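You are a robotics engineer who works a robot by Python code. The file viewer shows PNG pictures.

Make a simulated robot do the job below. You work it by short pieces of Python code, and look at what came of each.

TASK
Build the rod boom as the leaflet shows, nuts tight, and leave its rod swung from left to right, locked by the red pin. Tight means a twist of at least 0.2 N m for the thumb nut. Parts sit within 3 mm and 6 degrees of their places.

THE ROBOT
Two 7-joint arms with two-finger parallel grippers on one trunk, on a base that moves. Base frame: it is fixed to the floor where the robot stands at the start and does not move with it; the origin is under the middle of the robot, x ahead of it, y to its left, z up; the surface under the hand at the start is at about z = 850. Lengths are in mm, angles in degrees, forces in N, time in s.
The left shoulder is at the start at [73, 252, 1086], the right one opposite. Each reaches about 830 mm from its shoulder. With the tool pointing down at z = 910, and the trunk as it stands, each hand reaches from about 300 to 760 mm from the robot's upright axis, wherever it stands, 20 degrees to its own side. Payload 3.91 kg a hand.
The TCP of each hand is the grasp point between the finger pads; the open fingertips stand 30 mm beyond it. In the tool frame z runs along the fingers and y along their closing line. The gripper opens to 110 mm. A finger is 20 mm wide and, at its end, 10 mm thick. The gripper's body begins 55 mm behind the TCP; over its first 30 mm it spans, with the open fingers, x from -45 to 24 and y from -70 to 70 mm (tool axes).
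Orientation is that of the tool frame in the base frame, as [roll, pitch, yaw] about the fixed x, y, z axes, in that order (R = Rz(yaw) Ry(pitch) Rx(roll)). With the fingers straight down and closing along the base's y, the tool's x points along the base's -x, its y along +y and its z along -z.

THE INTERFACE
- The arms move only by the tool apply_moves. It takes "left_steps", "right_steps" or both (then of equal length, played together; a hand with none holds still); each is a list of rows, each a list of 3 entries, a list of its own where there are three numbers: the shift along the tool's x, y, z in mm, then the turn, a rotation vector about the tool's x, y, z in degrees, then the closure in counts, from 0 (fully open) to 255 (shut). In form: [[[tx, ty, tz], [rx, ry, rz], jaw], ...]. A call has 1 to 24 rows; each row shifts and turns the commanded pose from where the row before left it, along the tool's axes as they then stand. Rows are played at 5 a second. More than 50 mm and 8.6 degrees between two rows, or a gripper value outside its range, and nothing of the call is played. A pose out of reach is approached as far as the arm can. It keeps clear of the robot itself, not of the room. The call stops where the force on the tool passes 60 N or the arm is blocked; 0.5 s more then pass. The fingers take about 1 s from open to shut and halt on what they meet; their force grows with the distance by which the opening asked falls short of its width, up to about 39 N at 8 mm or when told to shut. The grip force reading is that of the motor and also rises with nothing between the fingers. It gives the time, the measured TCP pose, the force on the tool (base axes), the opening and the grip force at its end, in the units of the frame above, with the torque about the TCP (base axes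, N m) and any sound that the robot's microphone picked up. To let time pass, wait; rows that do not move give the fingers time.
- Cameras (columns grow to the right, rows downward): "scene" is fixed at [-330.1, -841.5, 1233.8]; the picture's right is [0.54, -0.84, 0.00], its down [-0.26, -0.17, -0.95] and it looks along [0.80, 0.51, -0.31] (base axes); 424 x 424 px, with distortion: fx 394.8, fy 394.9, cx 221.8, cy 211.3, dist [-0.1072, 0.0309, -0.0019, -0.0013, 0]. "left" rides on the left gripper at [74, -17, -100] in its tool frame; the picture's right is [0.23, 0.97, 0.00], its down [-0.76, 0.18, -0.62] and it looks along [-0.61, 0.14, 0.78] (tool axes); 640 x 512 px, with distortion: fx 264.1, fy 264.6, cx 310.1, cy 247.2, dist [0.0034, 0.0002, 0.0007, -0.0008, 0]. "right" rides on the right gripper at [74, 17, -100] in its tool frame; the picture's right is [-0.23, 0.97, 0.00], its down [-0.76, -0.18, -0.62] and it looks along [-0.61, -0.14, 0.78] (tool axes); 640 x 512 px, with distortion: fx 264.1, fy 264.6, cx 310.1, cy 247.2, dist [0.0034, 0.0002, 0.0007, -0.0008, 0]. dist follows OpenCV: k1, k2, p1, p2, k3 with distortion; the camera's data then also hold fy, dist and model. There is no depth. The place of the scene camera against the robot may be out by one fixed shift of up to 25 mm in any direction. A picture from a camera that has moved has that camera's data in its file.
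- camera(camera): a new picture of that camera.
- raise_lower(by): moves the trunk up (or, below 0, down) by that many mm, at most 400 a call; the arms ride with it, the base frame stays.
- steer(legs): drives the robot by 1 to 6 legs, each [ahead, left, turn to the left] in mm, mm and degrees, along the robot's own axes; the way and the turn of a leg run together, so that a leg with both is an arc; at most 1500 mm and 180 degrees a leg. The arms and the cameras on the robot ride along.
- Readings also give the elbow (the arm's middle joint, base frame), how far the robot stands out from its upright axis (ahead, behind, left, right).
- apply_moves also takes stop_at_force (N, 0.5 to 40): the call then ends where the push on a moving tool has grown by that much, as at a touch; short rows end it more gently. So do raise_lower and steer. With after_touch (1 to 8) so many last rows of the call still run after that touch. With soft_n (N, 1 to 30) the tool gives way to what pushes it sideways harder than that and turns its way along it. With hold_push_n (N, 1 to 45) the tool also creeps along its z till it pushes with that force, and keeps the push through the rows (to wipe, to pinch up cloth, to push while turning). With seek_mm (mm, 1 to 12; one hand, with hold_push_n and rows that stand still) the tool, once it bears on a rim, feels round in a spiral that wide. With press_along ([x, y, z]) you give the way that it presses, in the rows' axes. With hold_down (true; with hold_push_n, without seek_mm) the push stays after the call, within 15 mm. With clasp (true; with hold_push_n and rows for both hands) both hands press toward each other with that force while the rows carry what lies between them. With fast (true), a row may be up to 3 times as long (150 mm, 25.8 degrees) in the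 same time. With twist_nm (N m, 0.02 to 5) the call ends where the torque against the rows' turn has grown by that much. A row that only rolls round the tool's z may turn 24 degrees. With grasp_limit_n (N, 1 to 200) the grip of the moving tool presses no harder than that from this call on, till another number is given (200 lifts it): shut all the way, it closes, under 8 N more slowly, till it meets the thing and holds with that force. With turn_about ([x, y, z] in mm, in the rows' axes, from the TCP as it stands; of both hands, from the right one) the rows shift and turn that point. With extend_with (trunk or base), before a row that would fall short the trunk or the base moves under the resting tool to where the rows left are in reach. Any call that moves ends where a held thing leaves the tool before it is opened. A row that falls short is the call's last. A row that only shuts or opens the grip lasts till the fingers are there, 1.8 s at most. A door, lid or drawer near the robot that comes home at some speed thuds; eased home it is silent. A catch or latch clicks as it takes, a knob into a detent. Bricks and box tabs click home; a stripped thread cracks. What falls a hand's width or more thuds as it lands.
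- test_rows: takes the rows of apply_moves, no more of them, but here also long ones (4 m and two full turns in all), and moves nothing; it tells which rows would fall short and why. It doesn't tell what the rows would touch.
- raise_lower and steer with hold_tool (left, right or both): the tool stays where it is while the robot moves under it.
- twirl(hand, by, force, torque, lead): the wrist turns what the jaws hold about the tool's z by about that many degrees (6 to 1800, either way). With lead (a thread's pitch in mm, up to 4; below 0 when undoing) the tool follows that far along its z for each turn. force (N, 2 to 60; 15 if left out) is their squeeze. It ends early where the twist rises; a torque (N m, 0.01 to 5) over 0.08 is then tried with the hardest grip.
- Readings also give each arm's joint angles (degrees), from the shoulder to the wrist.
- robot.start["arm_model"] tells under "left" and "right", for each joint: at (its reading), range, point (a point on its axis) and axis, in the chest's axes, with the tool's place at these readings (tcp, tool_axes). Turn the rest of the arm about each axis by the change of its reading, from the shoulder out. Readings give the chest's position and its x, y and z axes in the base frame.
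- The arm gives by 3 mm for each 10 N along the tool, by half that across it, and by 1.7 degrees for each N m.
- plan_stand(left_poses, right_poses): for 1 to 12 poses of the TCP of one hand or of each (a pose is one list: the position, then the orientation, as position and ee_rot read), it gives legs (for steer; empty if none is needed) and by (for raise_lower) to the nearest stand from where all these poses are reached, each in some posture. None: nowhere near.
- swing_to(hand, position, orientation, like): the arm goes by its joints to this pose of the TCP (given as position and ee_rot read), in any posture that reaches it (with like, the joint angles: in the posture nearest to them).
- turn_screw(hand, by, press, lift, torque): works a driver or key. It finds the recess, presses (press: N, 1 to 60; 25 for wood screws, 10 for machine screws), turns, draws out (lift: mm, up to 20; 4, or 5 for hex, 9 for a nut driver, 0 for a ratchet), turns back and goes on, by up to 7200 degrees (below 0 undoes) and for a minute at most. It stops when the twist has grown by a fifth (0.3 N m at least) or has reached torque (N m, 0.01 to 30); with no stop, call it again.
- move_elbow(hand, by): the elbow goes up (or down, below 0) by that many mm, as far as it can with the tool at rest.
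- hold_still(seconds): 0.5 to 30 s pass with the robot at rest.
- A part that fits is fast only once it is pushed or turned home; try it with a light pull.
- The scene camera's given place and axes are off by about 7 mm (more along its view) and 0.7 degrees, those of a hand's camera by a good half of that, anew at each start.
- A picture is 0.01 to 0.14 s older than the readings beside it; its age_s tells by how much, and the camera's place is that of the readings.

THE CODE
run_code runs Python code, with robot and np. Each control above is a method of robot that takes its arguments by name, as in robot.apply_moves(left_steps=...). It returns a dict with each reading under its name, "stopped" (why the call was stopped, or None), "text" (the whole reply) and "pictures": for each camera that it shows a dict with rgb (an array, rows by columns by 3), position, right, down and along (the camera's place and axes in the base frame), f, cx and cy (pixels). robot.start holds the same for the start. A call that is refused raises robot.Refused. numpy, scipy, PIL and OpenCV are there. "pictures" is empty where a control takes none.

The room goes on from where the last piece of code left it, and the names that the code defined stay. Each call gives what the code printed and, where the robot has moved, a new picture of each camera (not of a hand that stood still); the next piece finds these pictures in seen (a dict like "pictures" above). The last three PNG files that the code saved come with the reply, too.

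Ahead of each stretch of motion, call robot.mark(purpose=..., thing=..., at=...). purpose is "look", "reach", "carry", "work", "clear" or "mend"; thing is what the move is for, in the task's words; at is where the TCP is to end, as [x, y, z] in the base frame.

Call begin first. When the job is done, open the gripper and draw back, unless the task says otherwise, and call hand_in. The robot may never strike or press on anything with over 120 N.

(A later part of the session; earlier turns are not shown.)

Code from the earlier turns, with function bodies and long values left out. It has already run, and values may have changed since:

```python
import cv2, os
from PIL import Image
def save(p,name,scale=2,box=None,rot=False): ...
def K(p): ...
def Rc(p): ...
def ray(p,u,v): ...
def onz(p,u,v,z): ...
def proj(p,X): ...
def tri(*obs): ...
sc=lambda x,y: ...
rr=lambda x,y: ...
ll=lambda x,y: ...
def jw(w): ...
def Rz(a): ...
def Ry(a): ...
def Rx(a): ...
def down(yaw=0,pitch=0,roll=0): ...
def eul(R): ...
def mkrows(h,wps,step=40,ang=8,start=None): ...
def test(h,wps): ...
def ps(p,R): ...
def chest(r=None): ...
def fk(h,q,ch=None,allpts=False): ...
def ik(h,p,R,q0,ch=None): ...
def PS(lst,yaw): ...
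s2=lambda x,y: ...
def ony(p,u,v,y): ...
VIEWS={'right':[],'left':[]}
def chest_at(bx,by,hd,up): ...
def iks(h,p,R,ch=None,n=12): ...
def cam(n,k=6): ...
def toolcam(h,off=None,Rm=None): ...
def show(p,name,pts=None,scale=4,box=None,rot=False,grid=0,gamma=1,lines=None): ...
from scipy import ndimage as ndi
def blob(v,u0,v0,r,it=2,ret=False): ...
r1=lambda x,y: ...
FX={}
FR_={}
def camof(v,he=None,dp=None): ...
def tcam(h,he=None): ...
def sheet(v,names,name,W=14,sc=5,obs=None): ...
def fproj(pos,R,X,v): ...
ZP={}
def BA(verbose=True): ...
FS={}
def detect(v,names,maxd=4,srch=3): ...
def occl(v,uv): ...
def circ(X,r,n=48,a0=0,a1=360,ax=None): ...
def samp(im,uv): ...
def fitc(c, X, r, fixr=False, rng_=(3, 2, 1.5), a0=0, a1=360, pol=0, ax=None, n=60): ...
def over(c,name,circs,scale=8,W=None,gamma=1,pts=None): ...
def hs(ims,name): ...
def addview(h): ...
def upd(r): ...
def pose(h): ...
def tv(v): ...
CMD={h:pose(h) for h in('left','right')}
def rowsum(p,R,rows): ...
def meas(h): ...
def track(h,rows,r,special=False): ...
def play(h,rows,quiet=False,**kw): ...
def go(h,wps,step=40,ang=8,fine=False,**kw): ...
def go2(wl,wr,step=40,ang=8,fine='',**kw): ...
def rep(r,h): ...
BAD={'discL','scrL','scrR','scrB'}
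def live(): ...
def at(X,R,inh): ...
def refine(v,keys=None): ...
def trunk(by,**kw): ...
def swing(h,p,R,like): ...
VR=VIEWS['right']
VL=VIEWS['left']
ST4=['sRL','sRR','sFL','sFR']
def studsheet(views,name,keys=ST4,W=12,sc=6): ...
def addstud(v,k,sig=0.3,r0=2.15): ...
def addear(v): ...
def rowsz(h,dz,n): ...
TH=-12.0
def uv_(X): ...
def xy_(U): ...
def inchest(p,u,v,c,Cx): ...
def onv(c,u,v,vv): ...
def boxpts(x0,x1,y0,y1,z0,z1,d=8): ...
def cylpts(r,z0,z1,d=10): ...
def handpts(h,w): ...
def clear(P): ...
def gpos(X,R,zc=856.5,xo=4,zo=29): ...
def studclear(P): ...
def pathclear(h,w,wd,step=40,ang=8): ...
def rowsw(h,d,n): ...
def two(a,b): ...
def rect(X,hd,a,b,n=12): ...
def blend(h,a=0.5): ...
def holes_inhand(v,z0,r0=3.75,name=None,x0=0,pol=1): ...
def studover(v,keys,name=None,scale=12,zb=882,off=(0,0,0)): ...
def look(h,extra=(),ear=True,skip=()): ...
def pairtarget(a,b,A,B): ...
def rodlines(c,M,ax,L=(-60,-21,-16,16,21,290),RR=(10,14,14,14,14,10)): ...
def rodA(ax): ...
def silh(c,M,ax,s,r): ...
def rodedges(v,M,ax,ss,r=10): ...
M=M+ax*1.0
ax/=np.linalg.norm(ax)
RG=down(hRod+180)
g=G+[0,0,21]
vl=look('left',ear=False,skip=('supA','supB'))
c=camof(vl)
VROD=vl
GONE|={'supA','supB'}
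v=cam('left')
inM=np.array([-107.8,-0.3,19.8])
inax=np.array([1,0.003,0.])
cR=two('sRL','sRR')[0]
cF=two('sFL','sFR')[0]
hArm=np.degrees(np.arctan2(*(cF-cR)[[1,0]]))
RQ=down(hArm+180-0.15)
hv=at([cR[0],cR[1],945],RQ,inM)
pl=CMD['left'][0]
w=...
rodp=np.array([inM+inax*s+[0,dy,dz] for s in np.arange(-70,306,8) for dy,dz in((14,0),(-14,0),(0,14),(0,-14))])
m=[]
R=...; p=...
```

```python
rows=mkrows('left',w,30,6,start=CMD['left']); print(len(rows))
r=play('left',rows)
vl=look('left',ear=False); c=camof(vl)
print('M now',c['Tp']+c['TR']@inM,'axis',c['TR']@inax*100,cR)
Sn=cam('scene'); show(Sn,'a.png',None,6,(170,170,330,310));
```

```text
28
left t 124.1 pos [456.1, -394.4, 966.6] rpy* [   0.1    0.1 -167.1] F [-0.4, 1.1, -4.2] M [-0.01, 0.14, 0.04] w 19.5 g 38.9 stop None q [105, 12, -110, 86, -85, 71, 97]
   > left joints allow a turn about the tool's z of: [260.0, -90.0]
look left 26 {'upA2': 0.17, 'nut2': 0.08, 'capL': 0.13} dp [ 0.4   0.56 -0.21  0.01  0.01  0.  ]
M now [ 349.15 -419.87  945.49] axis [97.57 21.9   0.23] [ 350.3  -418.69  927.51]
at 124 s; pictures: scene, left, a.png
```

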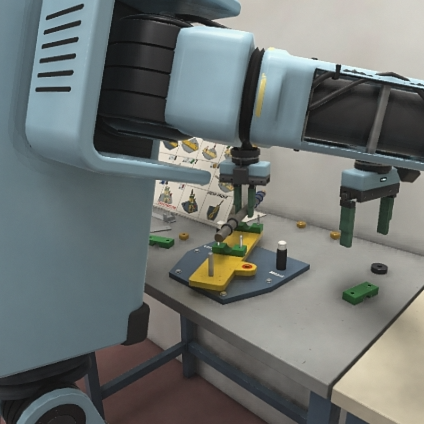

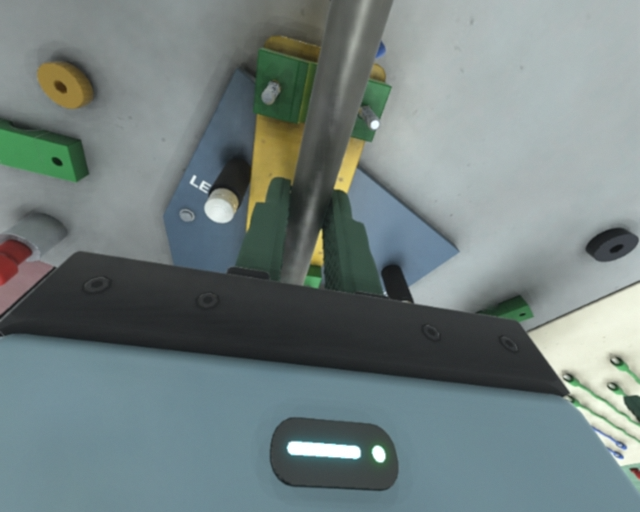

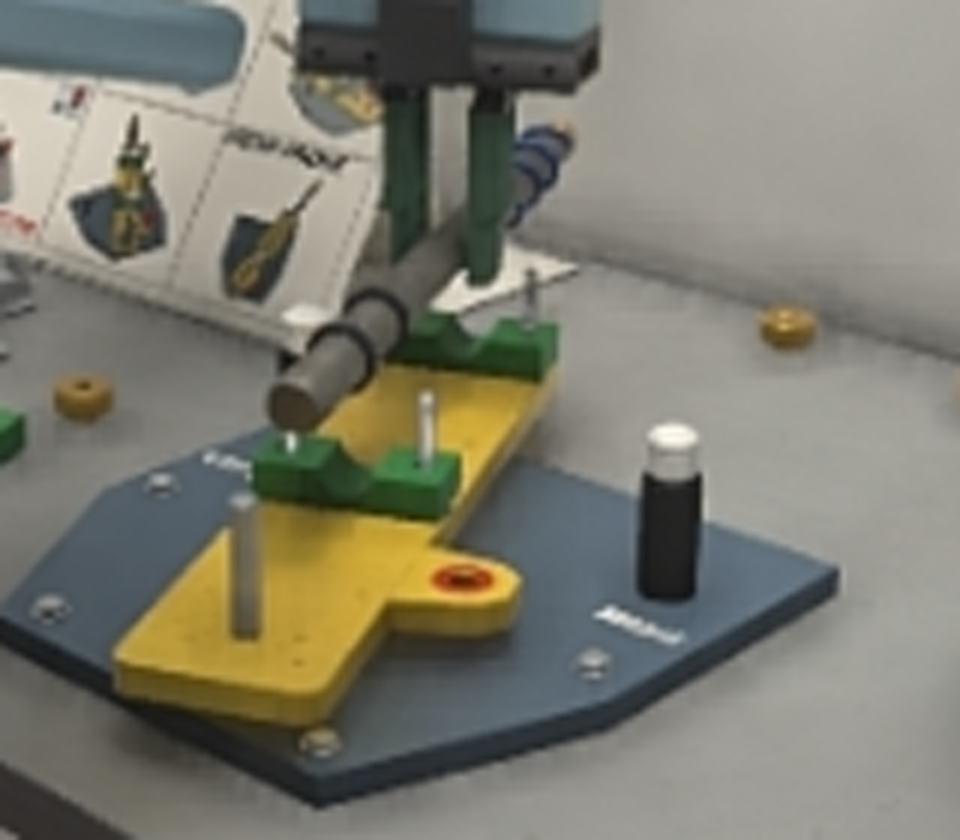

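```python
for k in('sFL','sFR'): print(k,FX[k],fitc(c,FX[k],2.1,fixr=True,rng_=(2.5,1.5)))
r=go('left',[(at([cR[0],cR[1],917],RQ,inM),RQ,None,9)],fine=True)
vl=look('left',ear=False); c=camof(vl)
print('M now',c['Tp']+c['TR']@inM,'axis',c['TR']@inax*100,cR)
for k in('sFL','sFR'): print(k,FX[k],fitc(c,FX[k],2.1,fixr=True,rng_=(2.5,1.5)))
hs(studover(vl,['sFL','sFR'],scale=10,zb=897.6)+[show(vl,None,None,5,(330,10,410,90)),show(VROD,None,None,5,(330,10,410,90))],'a.png')
```

```text
sFL [ 490.73 -359.47  927.3 ] (array([ 490.09, -358.77,  927.3 ]), 2.1, 0.06397165957789103)
sFR [ 502.47 -410.13  927.3 ] (array([ 502.21, -410.21,  927.3 ]), 2.1, 0.19214325275854433)
left t 125.4 pos [455.0, -393.9, 937.3] rpy* [   0.1   -0.1 -167.4] F [0.3, -0.2, -3.6] M [0.02, 0.13, 0.02] w 19.5 g 39.5 stop None q [103, 12, -112, 84, -86, 68, 96]
   > left joints allow a turn about the tool's z of: [260.0, -90.0]
look left 27 {'upA2': 0.14, 'nut2': 0.09, 'capL': 0.13} dp [-0.17  0.06 -0.44  0.    0.02  0.02]
M now [ 349.91 -417.5   916.47] axis [97.58 21.88 -0.13] [ 350.3  -418.69  927.51]
sFL [ 490.73 -359.47  927.3 ] (array([ 490.01, -358.95,  927.3 ]), 2.1, 0.11273752167363499)
sFR [ 502.47 -410.13  927.3 ] (array([ 502.03, -410.5 ,  927.3 ]), 2.1, 0.24314480627953414)
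at 125 s; pictures: scene, left, a.png
```

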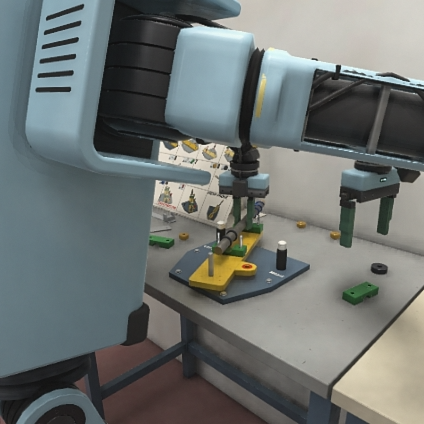

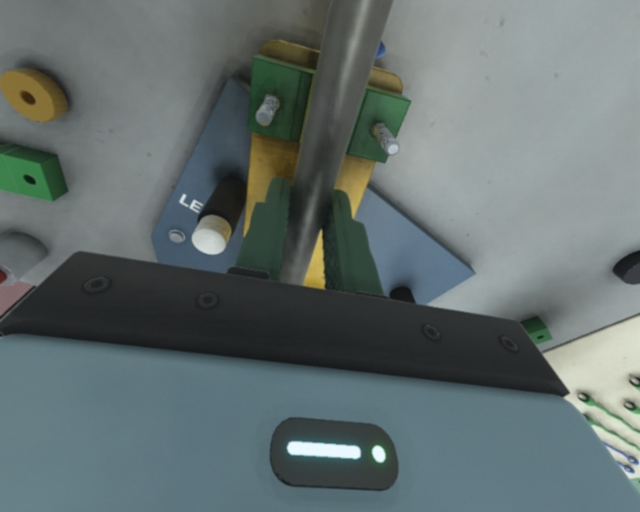

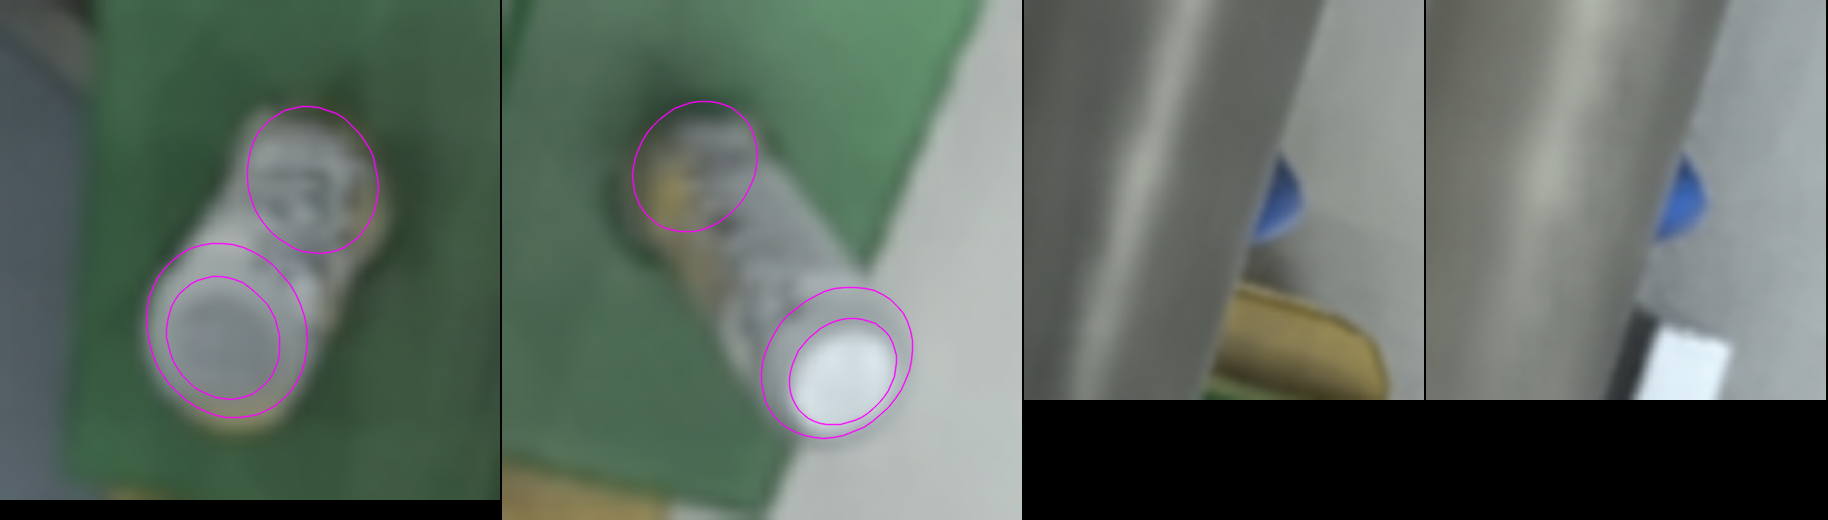

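```python
RQ=down(hArm+180+0.1)
r=go('left',[(at([cR[0],cR[1],912],RQ,inM),RQ,None,3),(at([cR[0],cR[1],893],RQ,inM),None,None,2.5)],fine=True,stop_at_force=8)
print('axis z',r['left_position'][2]-inM[2])
vl=look('left',ear=False); c=camof(vl); print('M now',c['Tp']+c['TR']@inM,'axis',c['TR']@inax*100,cR)
Sn=cam('scene'); show(Sn,'a.png',None,8,(190,200,290,290));
```

```text
left t 128.0 pos [453.9, -395.0, 918.8] rpy* [  -0.2    0.2 -166.7] F [-0.6, -0.3, -3.3] M [-0.02, 0.14, -0.02] w 19.5 g 39.5 stop stopped in row 10 (left hand): the force on the tool changed by as much as was asked; the commanded pose now lies on the row's line, as far along as the tool got q [101, 11, -113, 83, -87, 67, 96]
   > left joints allow a turn about the tool's z of: [260.0, -90.0]
   > stopped in row 10 (left hand): the force on the tool changed by as much as was asked; the commanded pose now lies on the row's line, as far along as the tool got
axis z 899.0
look left 28 {} dp None
M now [ 349.95 -419.16  898.37] axis [97.35 22.86  0.2 ] [ 350.3  -418.69  927.51]
at 128 s; pictures: scene, left, a.png
```

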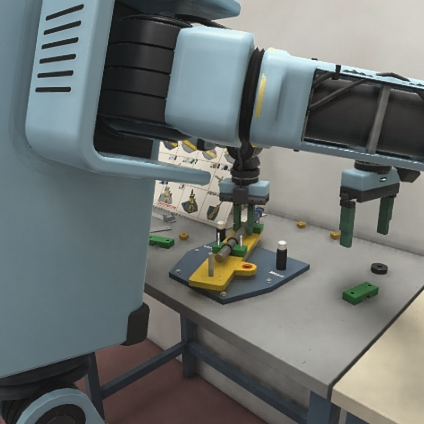

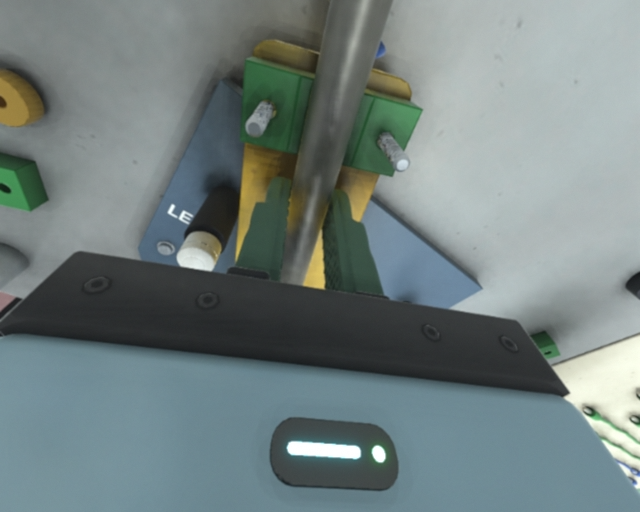

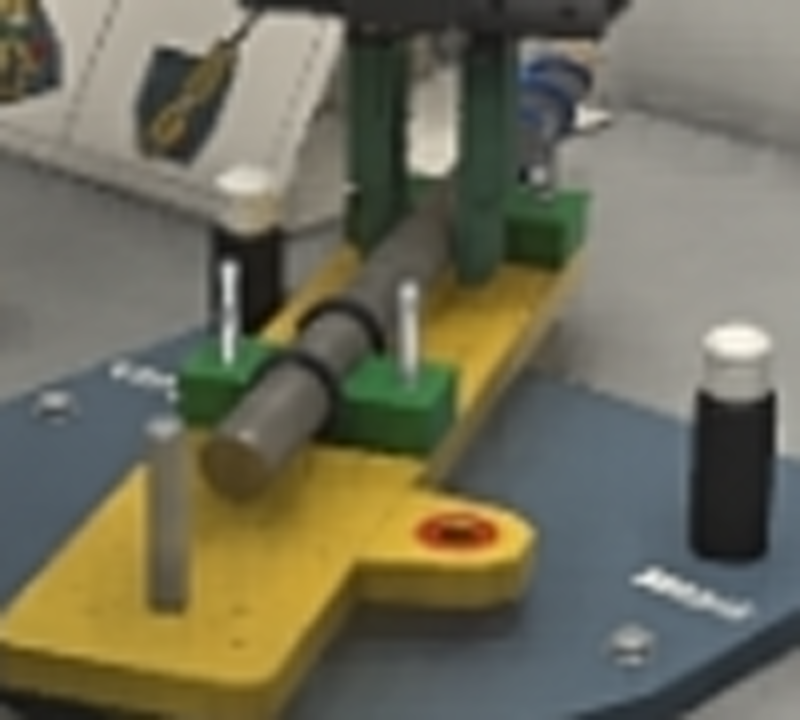

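```python
robot.mark(purpose='clear',thing='rod',at=[454,-395,985])
pl=CMD['left'][0]
r=go('left',[(pl-[0,0,1.2],None),(None,None,jw(26)),(None,None,jw(32)),(pl+[0,0,65],None,None,22)])
cA,hA,_=two('upA1','upA2'); cB,hB,_=two('upB1','upB2'); print(cA,hA,cB,hB)
RA=down(hA+90); RB=down(hB+90)
wl=[([385,-250,990],RA,jw(85)),([cA[0],cA[1],935],RA,jw(98),25)]; wr=[([cB[0],cB[1],935],RB,jw(98),22)]
test('left',wl+[([cA[0],cA[1],883],None)])
robot.mark(purpose='reach',thing='upper clamp halves',at=[cA[0],cA[1],884])
r=go2(wl,wr)
vl=look('left',ear=False); vr=look('right',ear=False)
```

```text
left t 130.2 pos [455.5, -393.9, 983.9] rpy* [  -0.1    0.1 -166.7] F [0.0, 0.0, -0.8] M [-0.02, -0.03, 0.02] w 31.4 g 0.1 stop None q [107, 13, -110, 86, -83, 72, 96]
   > left joints allow a turn about the tool's z of: [260.0, -90.0]
[ 362.63 -200.68  864.66] 98.93352597815478 [ 369.39 -705.59  864.13] -24.227503378678307
every row is in reach
left t 132.4 pos [364.5, -200.3, 933.7] rpy* [   0.2   -0.1 -170.9] F [-0.9, -0.2, 0.2] M [0.0, 0.01, -0.02] w 97.6 g 0.1 stop None q [108, 45, -122, 125, -102, 65, 102]
   > left joints allow a turn about the tool's z of: [270.0, -70.0]
right t 132.4 pos [370.5, -706.2, 932.9] rpy* [-0.2  0.  65.8] F [-1.5, 0.0, -0.6] M [0.0, -0.01, 0.01] w 97.9 g 0.0 stop None q [80, 53, -83, 102, 75, -83, -29]
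   > right joints allow a turn about the tool's z of: [200.0, -140.0]
look left 29 {'upA1': 0.06, 'upA2': 0.05, 'capL': 0.11} dp [ 0.12  0.37 -0.33  0.02  0.01  0.03]
look right 17 {'upB1': 0.05, 'upB2': 0.04} dp [ 0.03 -0.72 -0.18 -0.01 -0.    0.  ]
at 132 s; pictures: scene, right, left
```

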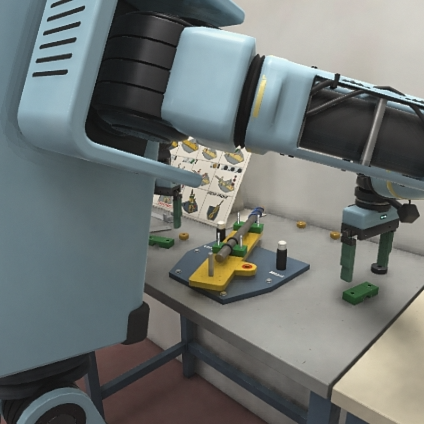

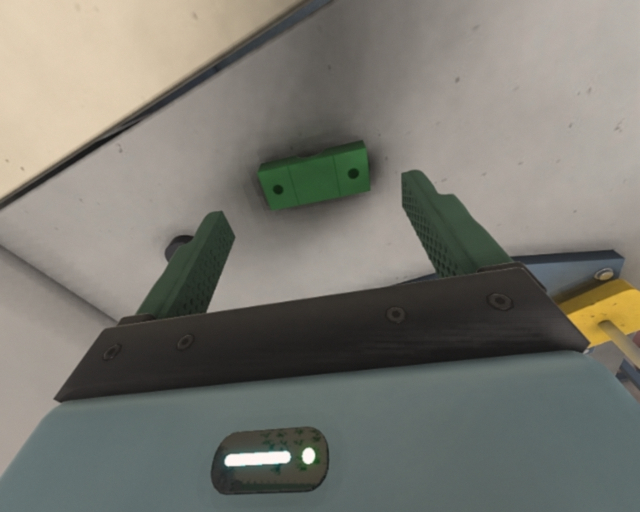

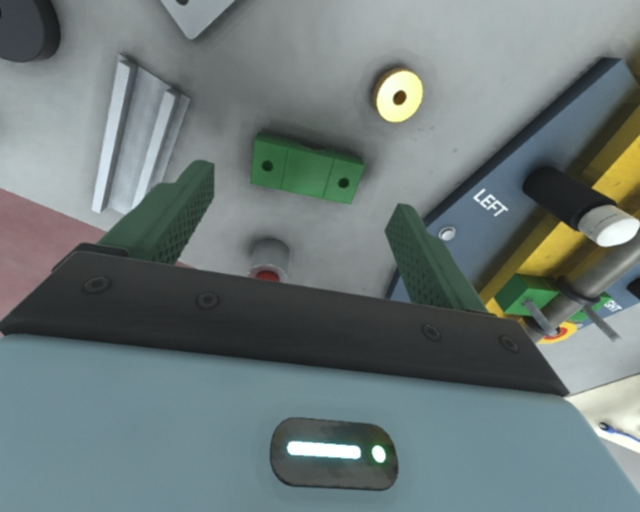

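```python
cA,hA,_=two('upA1','upA2'); cB,hB,_=two('upB1','upB2'); RA=down(hA+90); RB=down(hB+90)
blend('left');blend('right')
r=go2([([cA[0],cA[1],900],RA,jw(90),18),([cA[0],cA[1],884],None,jw(86),9),(None,None,jw(58))],[([cB[0],cB[1],900],RB,jw(90),18),([cB[0],cB[1],884],None,jw(86),9),(None,None,jw(58))])
GONE|={'upA1','upA2','upB1','upB2'}
vl=look('left',ear=False); vr=look('right',ear=False)
A1,A2,i1=holes_inhand(vl,pose('left')[0][2]-864.4); B1,B2,i2=holes_inhand(vr,pose('right')[0][2]-864.4); hs([i1,i2],'a.png')
```

```text
left t 134.2 pos [363.2, -199.6, 884.5] rpy* [   0.2   -0.1 -171.2] F [0.1, 0.5, 0.3] M [0.01, 0.0, 0.03] w 70.5 g 39.3 stop None q [101, 43, -123, 121, -109, 62, 103]
   > left joints allow a turn about the tool's z of: [280.0, -70.0]
right t 134.2 pos [367.8, -705.8, 885.0] rpy* [-0.2  0.1 65.7] F [0.3, 0.7, 0.9] M [0.0, 0.0, -0.01] w 70.9 g 39.0 stop None q [76, 51, -84, 98, 72, -78, -30]
   > right joints allow a turn about the tool's z of: [210.0, -140.0]
look left 30 {} dp None
look right 18 {} dp None
left holes [  0.01 -25.8   19.73] [ 1.45 31.18 19.73] spacing 57.01 z for 52: 9.34 r 4.55 yaw 1.44
right holes [ -2.26 -26.23  20.19] [-2.24 25.96 20.19] spacing 52.19 z for 52: 19.77 r 3.59 yaw 0.02
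at 134 s; pictures: scene, right, left, a.png
```

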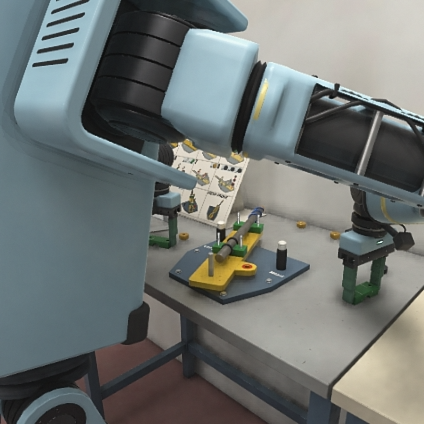

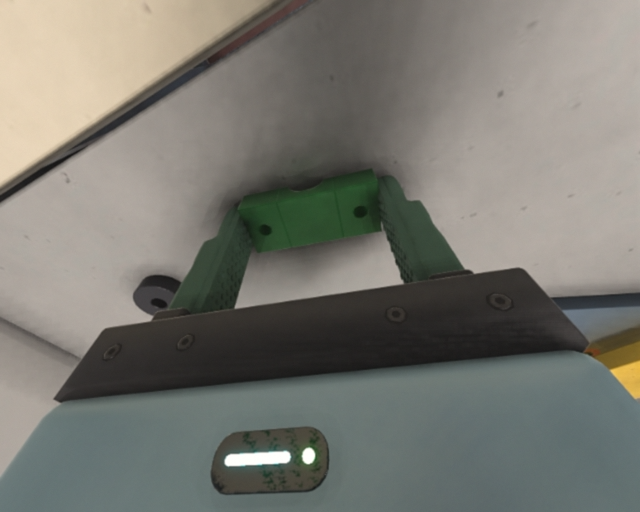

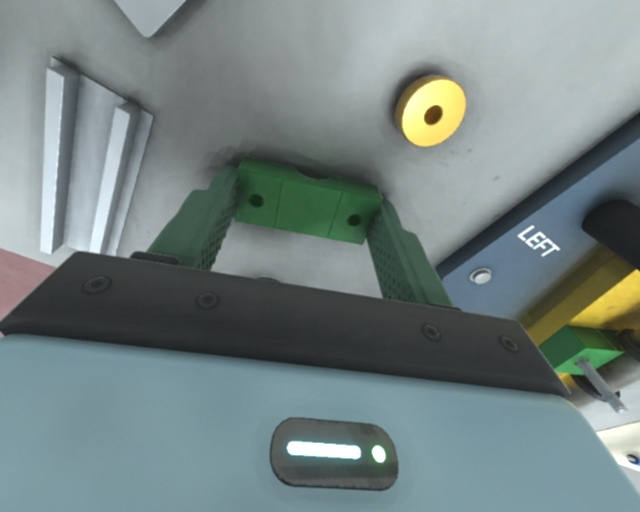

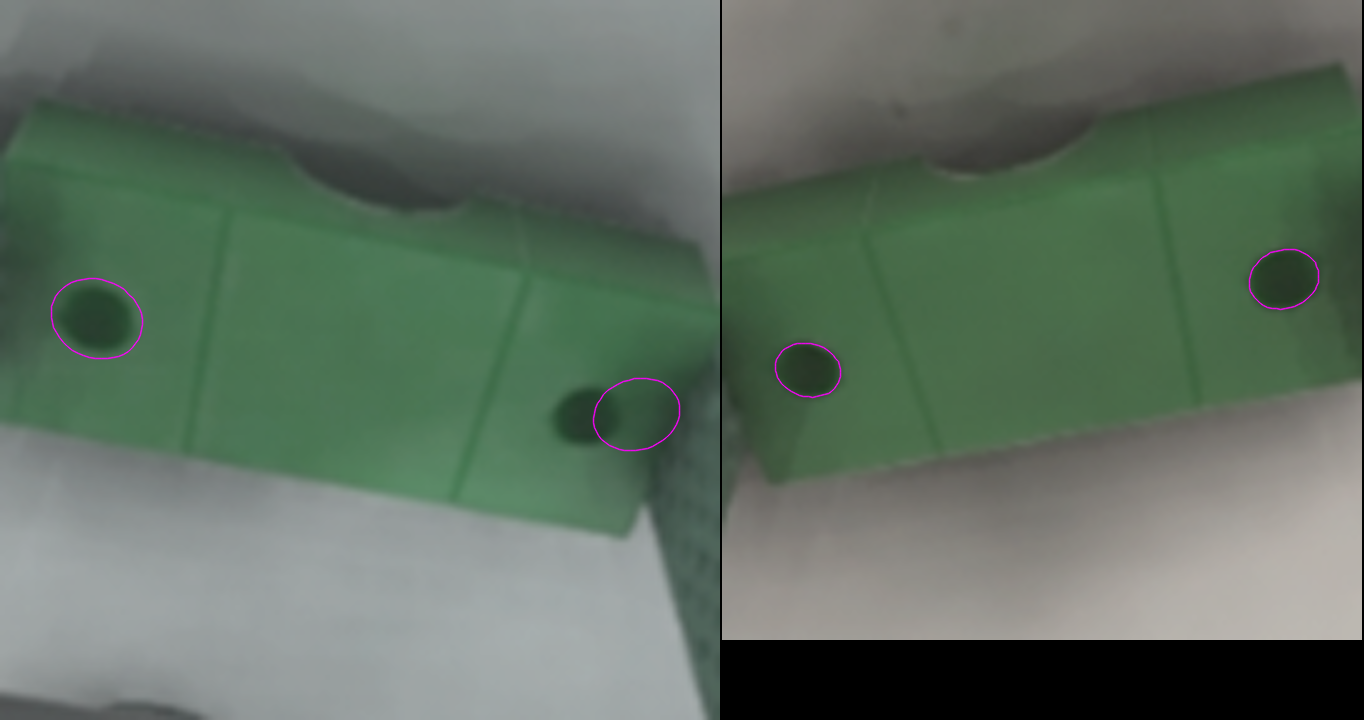

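```python
def holes_inhand(v,z0,r0=3.6,name=None,x0=0,pol=1):
    c=tv(v); H=[]
    for s in(-1,1):
        X,r_,e=fitc(c,[x0,26*s,z0],r0,fixr=True,pol=pol,rng_=(4,3,1.5)); X,r_,e=fitc(c,X,r0,pol=pol,rng_=(1.5,)); H.append(proj(c,X))
    sp=lambda z:np.linalg.norm(onz(c,*H[0],z)-onz(c,*H[1],z))
    z=z0+(52-sp(z0))/(sp(z0+1)-sp(z0))
    A,B=onz(c,*H[0],z0),onz(c,*H[1],z0); print(v['hand'],'holes',A,B,'spacing',round(sp(z0),2),'z for 52:',round(z,2),'r',round(r_,2),'yaw',round(np.degrees(np.arctan2(B[0]-A[0],B[1]-A[1])),2))
    return A,B,over(c,name,[(A,r_),(B,r_)],scale=5,gamma=0.7)
A1,A2,i1=holes_inhand(vl,19.9)
tiles=[]
for k,vs in(('scrL',[VL[5],VL[7],VL[8],VL[9],VL[12],VL[29],VR[14],VR[15],VR[16]]),('scrR',[VR[4],VR[6],VR[7],VR[8],VR[9],VL[11],VR[14],VR[15],VR[16]])):
    for v in VL+VR: v.get('obs',{}).pop(k,None)
    FX[k][2]=865
    for it in range(2):
        obs=[]
        for v in vs:
            c=camof(v); X,r_,e=fitc(c,FX[k],5.8,fixr=True,rng_=(3,1.5) if it==0 else (1.5,)); obs.append((c,*proj(c,X)))
        FX[k],res=tri(*obs); print(k,FX[k],res)
    for v in vs: tiles.append(over(camof(v),None,[(FX[k],5.8)],scale=4,W=20))
Image.fromarray(np.vstack([np.hstack(tiles[:9]),np.hstack(tiles[9:])])).save('a.png')
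```

```text
left holes [ -0.09 -25.84  19.9 ] [-0.08 26.2  19.9 ] spacing 52.04 z for 52: 19.81 r 3.64 yaw 0.02
scrL [ 357.48 -323.53  864.74] [0.48 0.86 0.19 0.78 0.88 1.43 0.29 0.53 0.52]
scrL [ 357.32 -323.78  864.58] [0.25 0.1  0.29 0.58 0.62 0.44 0.09 0.2  0.21]
scrR [ 312.87 -533.8   863.44] [0.95 0.11 0.11 0.29 0.89 0.85 0.17 0.42 0.25]
scrR [ 312.95 -533.97  862.9 ] [0.36 0.25 0.23 0.24 0.21 0.11 0.03 0.18 0.42]
at 134 s; pictures: a.png
```

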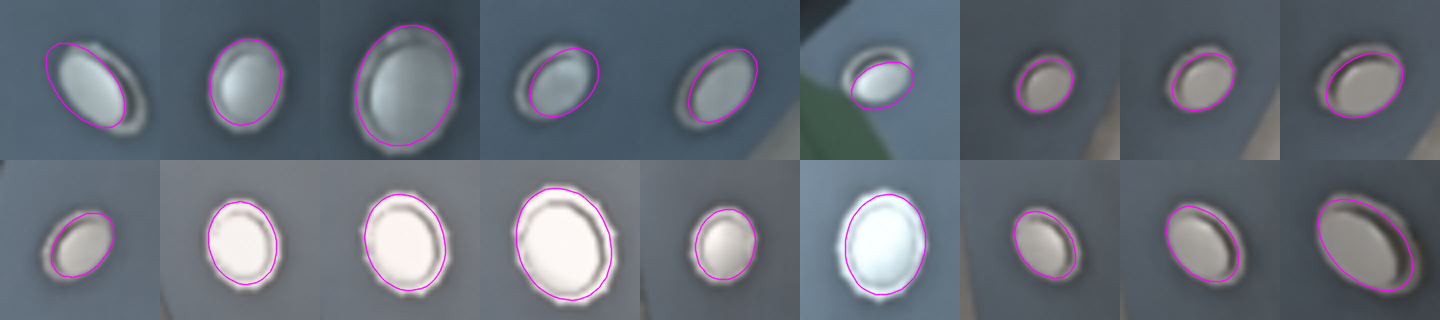

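```python
PATCH={}
def rectify(c,X,hs_,res=0.4):
    n=int(hs_/res); g=np.arange(-n,n+1)*res; xx,yy=np.meshgrid(g,g); P=np.c_[X[0]+xx.ravel(),X[1]+yy.ravel(),np.full(xx.size,X[2])]
    uv=fproj(np.array(c['position']),Rc(c),P,c); im=c['rgb'].astype(np.float32).mean(2)
    return ndi.map_coordinates(im,[uv[:,1],uv[:,0]],order=1,mode='nearest').reshape(xx.shape).astype(np.float32)
def newpatch(k,v,u,v_,z,size):
    FX[k]=onz(camof(v),u,v_,z); FR_[k]=1; PATCH[k]=(v,(u,v_),size); v.setdefault('obs',{})[k]=(u,v_,0.25); BAD.add(k); ZP[k]=(z,1.5)
def findpatch(v,k,res=0.4,S_=5,thr=0.7):
    ref,px,size=PATCH[k]; c=camof(v); cr=camof(ref); X=FX[k]
    if v is ref or (X-c['position'])@c['along']<30: return None
    uv=proj(c,X)
    if not(8<uv[0]<632 and 8<uv[1]<320) or occl(v,uv): return None
    T=rectify(cr,onz(cr,*px,X[2]),size,res); I=rectify(c,X,size+S_,res)
    hp=lambda a:cv2.GaussianBlur(a,(0,0),1.2)-cv2.GaussianBlur(a,(0,0),8)
    m=cv2.matchTemplate(hp(I),hp(T),cv2.TM_CCOEFF_NORMED); j=np.unravel_index(m.argmax(),m.shape)
    if m.max()<thr or min(j)==0 or max(j)==m.shape[0]-1: return None
    sub=lambda a,b,c_:0.5*(a-c_)/(a-2*b+c_)
    dx=j[1]+sub(*m[j[0],j[1]-1:j[1]+2])-(m.shape[1]-1)/2; dy=j[0]+sub(*m[j[0]-1:j[0]+2,j[1]])-(m.shape[0]-1)/2
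    return (*proj(c,X+[dx*res,dy*res,0]),0.25)
def addpatches(v):
    for k in PATCH:
        if k in GONE: continue
        o=findpatch(v,k)
        if o: v.setdefault('obs',{})[k]=o
newpatch('tL',VL[8],340,133,862,14); newpatch('tR',VR[8],283,148,862,16)
for v in VL[2:]+VR[4:]: addpatches(v)
import io,contextlib
def qBA():
    with contextlib.redirect_stdout(io.StringIO()): BA(False)
qBA()
for k in PATCH: print(k,FX[k],FS[k],[round(float(np.linalg.norm(proj(camof(v),FX[k])-np.array(v['obs'][k][:2]))),2) for v in VL+VR if k in v.get('obs',{})])
def look(h,ear=True,skip=()):
    v=addview(h); v['obs']={}; addpatches(v)
    for it in range(2):
        o=detect(v,[k for k in live() if k not in ST4+['ear','discS'] and k not in skip and k not in v['obs']],maxd=6); v['obs'].update(o); 
        if o:
            with contextlib.redirect_stdout(io.StringIO()): refine(v,list(o))
        if ear:
            uv=proj(camof(v),FX['ear'])
            if 25<uv[0]<615 and 25<uv[1]<280 and not occl(v,uv): addear(v)
        qBA()
    c=camof(v); e={k:round(float(np.linalg.norm(proj(c,FX[k])-np.array(o[:2]))),2) for k,o in v['obs'].items()}
    print('look',h,len(VIEWS[h])-1,e,'dp',v.get('dp')); return v
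for k in ST4+['ear','capL','capR']: print(k,FX[k])
```

```text
tL [ 391.11 -335.18  861.21] [0.2  0.2  0.31] [0.05, 0.1, 0.05, 0.04, 0.07, 0.04, 0.09, 0.16, 0.23, 0.05, 0.05, 0.11, 0.14, 0.03, 0.08]
tR [ 349.91 -535.05  860.96] [0.25 0.25 0.44] [0.06, 0.08, 0.08, 0.01, 0.03, 0.1, 0.09, 0.01, 0.07, 0.05, 0.01]
sRL [ 344.31 -393.38  927.34]
sRR [ 356.04 -443.96  927.42]
sFL [ 490.73 -359.47  927.3 ]
sFR [ 502.47 -410.13  927.3 ]
ear [ 309.19 -485.61  882.97]
capL [ 416.95 -353.42  921.18]
capR [ 379.62 -530.58  920.7 ]
at 134 s; pictures: none, as the robot has not moved
```

```python
inA=(A1+A2)/2+[0,0,14.4]; inB=(B1+B2)/2+[0,0,14.4]
cR,RP=pairtarget('sRL','sRR',B1,B2); hv=at(cR+[0,0,7],RP,inB)
pl,pr=CMD['left'][0],CMD['right'][0]
wl=[(pl+[0,0,25],None,None,15),(pl+[20,5,80],None,None,30),([440,-170,1000],down(193))]
wr=[(pr+[0,0,25],None,None,15),(pr+[0,40,90],down(55),None,30),(hv+[0,-60,38],down(20)),(hv+[0,-5,22],RP,None,28),(hv,None,None,11)]
test('left',wl);test('right',wr+[(hv-[0,0,40],None)])
robot.mark(purpose='carry',thing='upper clamp half',at=list(at([*cR[:2],898],RP,inB)))
r=go2(wl,wr)
vr=look('right'); c=camof(vr); print([c['TR'].T@(FX[k]-c['Tp']) for k in('sRR','sRL')],B1,B2)
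hs(studover(vr,['sRR','sRL'],scale=10,zb=897.6),'a.png')
```

```text
every row is in reach
every row is in reach
left t 137.8 pos [440.6, -169.8, 1000.3] rpy* [  -0.    -0.4 -167.2] F [-0.6, -0.3, -1.2] M [-0.03, 0.02, -0.01] w 70.5 g 38.9 stop None q [116, 50, -118, 115, -88, 71, 87]
   > left joints allow a turn about the tool's z of: [260.0, -80.0]
right t 137.8 pos [347.5, -419.4, 970.3] rpy* [ 0.3  0.1 13.1] F [-0.5, -0.3, 0.6] M [0.0, 0.01, 0.04] w 70.9 g 39.0 stop None q [82, 17, -83, 106, 72, -96, 62]
   > right joints allow a turn about the tool's z of: [120.0, -230.0]
look right 19 {'tR': 0.06, 'plA2': 0.04, 'nut2': 0.13, 'capR': 0.04, 'ear': 0.01} dp [-0.03  0.54  0.38  0.02 -0.   -0.  ]
[array([ -3.24, -25.69,  43.44]), array([-3.16, 26.24, 43.67])] [ -2.26 -26.23  20.19] [-2.24 25.96 20.19]
at 138 s; pictures: scene, right, left, a.png
```

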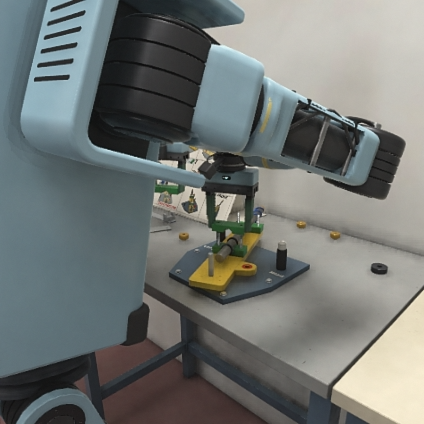

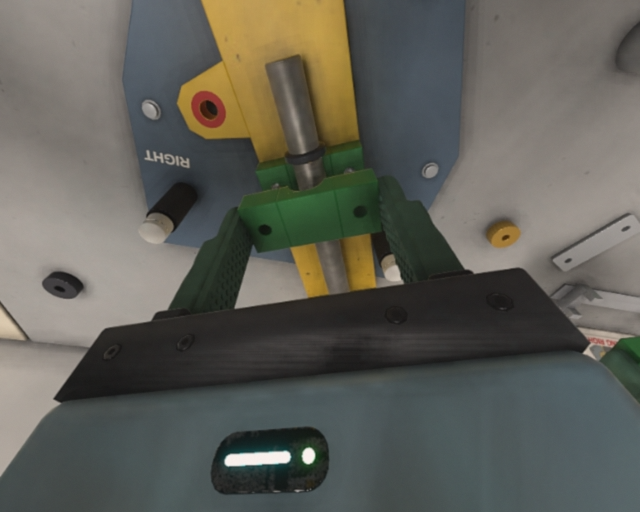

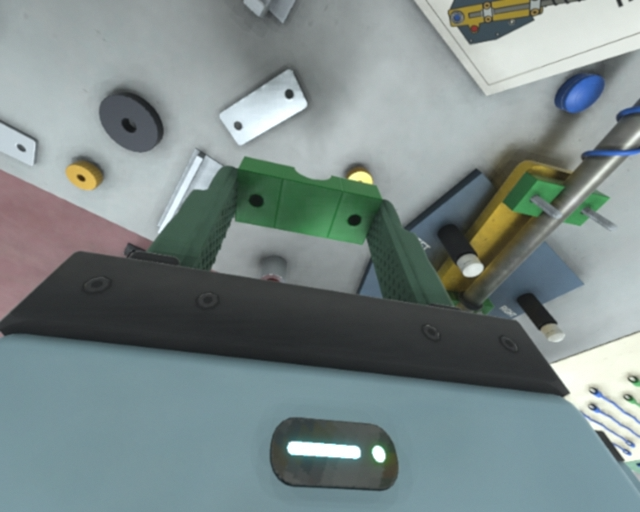

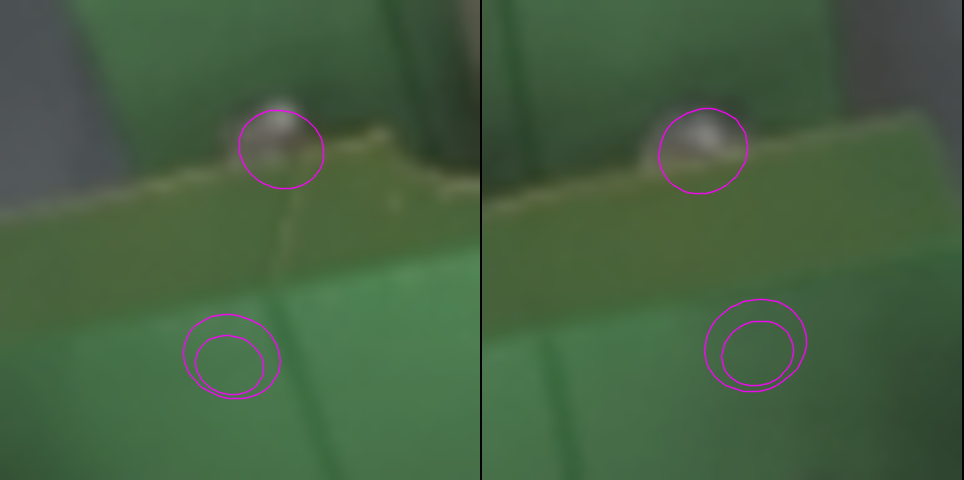

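```python
cR,RP=pairtarget('sRL','sRR',B1,B2); cR=cR+RP@[0.1,-0.3,0]
r=go('right',[(at(cR+[0,0,3],RP,inB),RP,None,3),(at(cR-[0,0,6],RP,inB),None,None,3),(at([*cR[:2],893],RP,inB),None,None,4)],fine=True,stop_at_force=8)
print('bottom z',r['right_position'][2]-inB[2])
Sn=cam('scene'); show(Sn,'a.png',None,8,(190,200,290,290));
```

```text
right t 141.1 pos [349.8, -418.4, 936.1] rpy* [-0.2 -0.  13. ] F [-0.6, 0.5, 0.0] M [-0.01, -0.01, 0.02] w 70.9 g 39.2 stop stopped in row 14 (right hand): the force on the tool changed by as much as was asked; the commanded pose now lies on the row's line, as far along as the tool got q [79, 17, -85, 104, 68, -94, 61]
   > right joints allow a turn about the tool's z of: [120.0, -230.0]
   > stopped in row 14 (right hand): the force on the tool changed by as much as was asked; the commanded pose now lies on the row's line, as far along as the tool got
bottom z 901.5051446643643
at 141 s; pictures: scene, right, a.png
```

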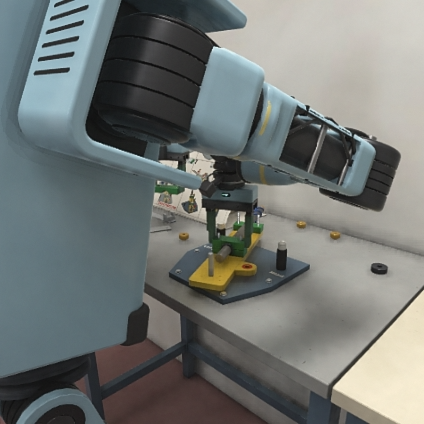

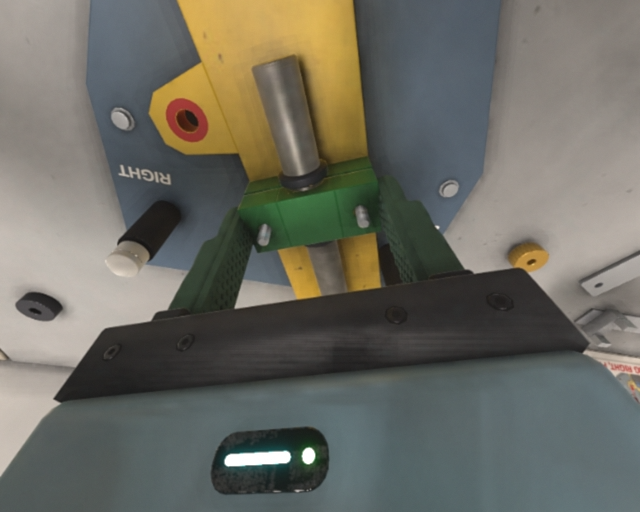

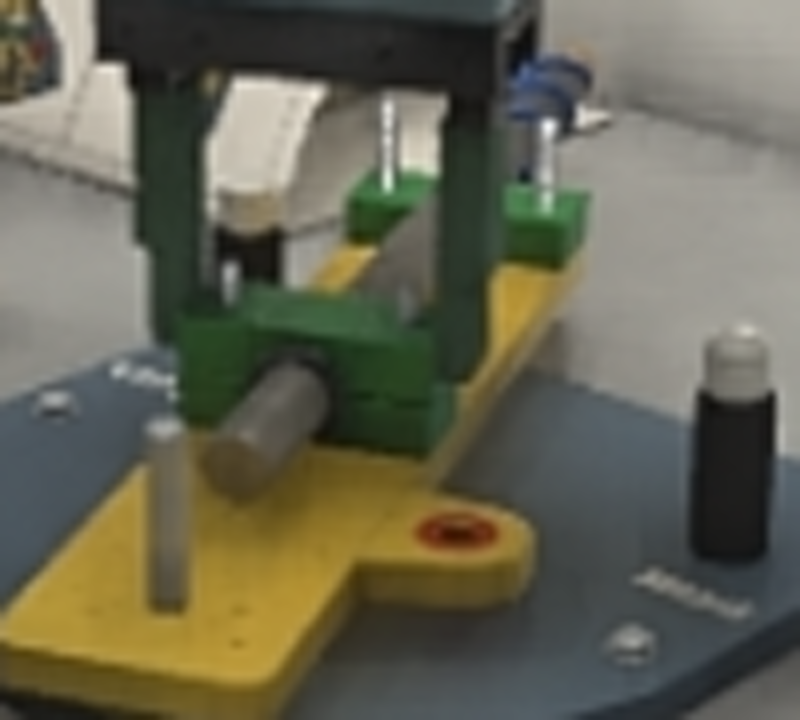

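```python
vr=look('right'); c=camof(vr); print('bottom',c['Tp']+c['TR']@inB)
for k in('sRR','sRL'): print(k,FX[k],fitc(c,FX[k],2.1,fixr=True,rng_=(2.5,1.5)))
show(vr,'a.png',None,8,(230,140,395,270),gamma=0.7);
```

```text
look right 20 {'tR': 0.11, 'ear': 0.06} dp [-0.15 -1.6   0.46 -0.02  0.01 -0.01]
bottom [ 350.83 -418.87  900.68]
sRR [ 356.04 -443.93  927.42] (array([ 356.06, -443.72,  927.42]), 2.1, 0.04331028497087455)
sRL [ 344.3  -393.35  927.34] (array([ 344.38, -393.02,  927.34]), 2.1, 0.07480352332714907)
at 141 s; pictures: a.png
```

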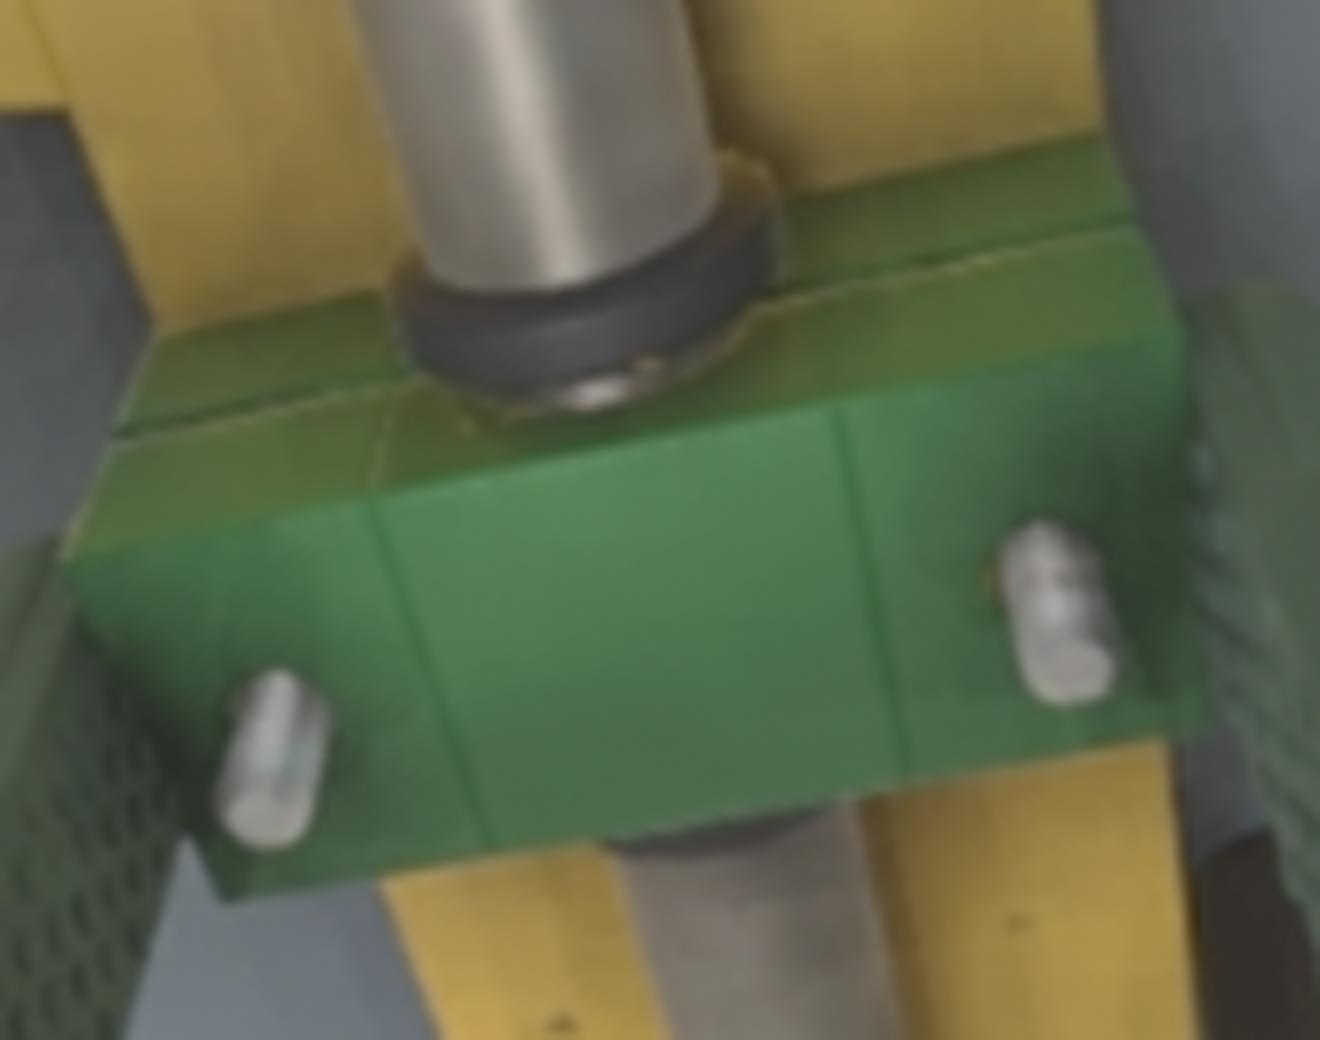

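```python
pr=CMD['right'][0]
robot.mark(purpose='clear',thing='upper clamp half',at=[430,-670,1020])
r=go('right',[(pr-[0,0,0.6],None,jw(80)),(None,None,jw(92)),(pr+[0,0,45],None,None,23),(pr+[15,-80,80],None),([420,-680,1020],down(-12),jw(50))])
cF,RF=pairtarget('sFL','sFR',A1,A2); RF=RF@Rz(180); RF=down(np.degrees(np.arctan2(*(FX['sFL']-FX['sFR'])[[1,0]]))+90-0.02); cF=cF+[0,0,1.0]
hv=at(cF+[0,0,7],RF,inA)
robot.mark(purpose='carry',thing='upper clamp half',at=list(at([*cF[:2],901],RF,inA)))
w=[(hv+[-8,45,35],RF),(hv+[0,4,20],None,None,24),(hv,None,None,10)]; pathclear('left',w,72)
r=go('left',w)
vl=look('left'); c=camof(vl); print([c['TR'].T@(FX[k]-c['Tp']) for k in('sFL','sFR')],A1,A2)
hs(studover(vl,['sFL','sFR'],scale=10,zb=898),'a.png')
```

```text
right t 144.4 pos [418.4, -683.2, 1017.7] rpy* [  0.4   0.  -11.8] F [0.7, 0.2, -0.3] M [-0.01, -0.01, 0.0] w 50.4 g 0.1 stop None q [84, 45, -72, 95, 79, -97, 47]
   > right joints allow a turn about the tool's z of: [120.0, -220.0]
min wall/leaflet/table/studs/tip z [130.98  59.52 114.6   34.   939.6 ]
left t 146.8 pos [496.2, -385.0, 969.4] rpy* [  -0.    -0.4 -167.3] F [0.3, -0.2, 0.4] M [0.0, 0.0, 0.0] w 70.5 g 38.5 stop None q [105, 12, -111, 77, -81, 71, 88]
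   > left joints allow a turn about the tool's z of: [260.0, -100.0]
look left 31 {'nut2': 0.1, 'capL': 0.09} dp [ 0.3   0.27  0.43  0.01 -0.   -0.01]
[array([  0.79, -26.28,  43.14]), array([ 0.93, 25.72, 43.18])] [ -0.09 -25.84  19.9 ] [-0.08 26.2  19.9 ]
at 147 s; pictures: scene, right, left, a.png
```

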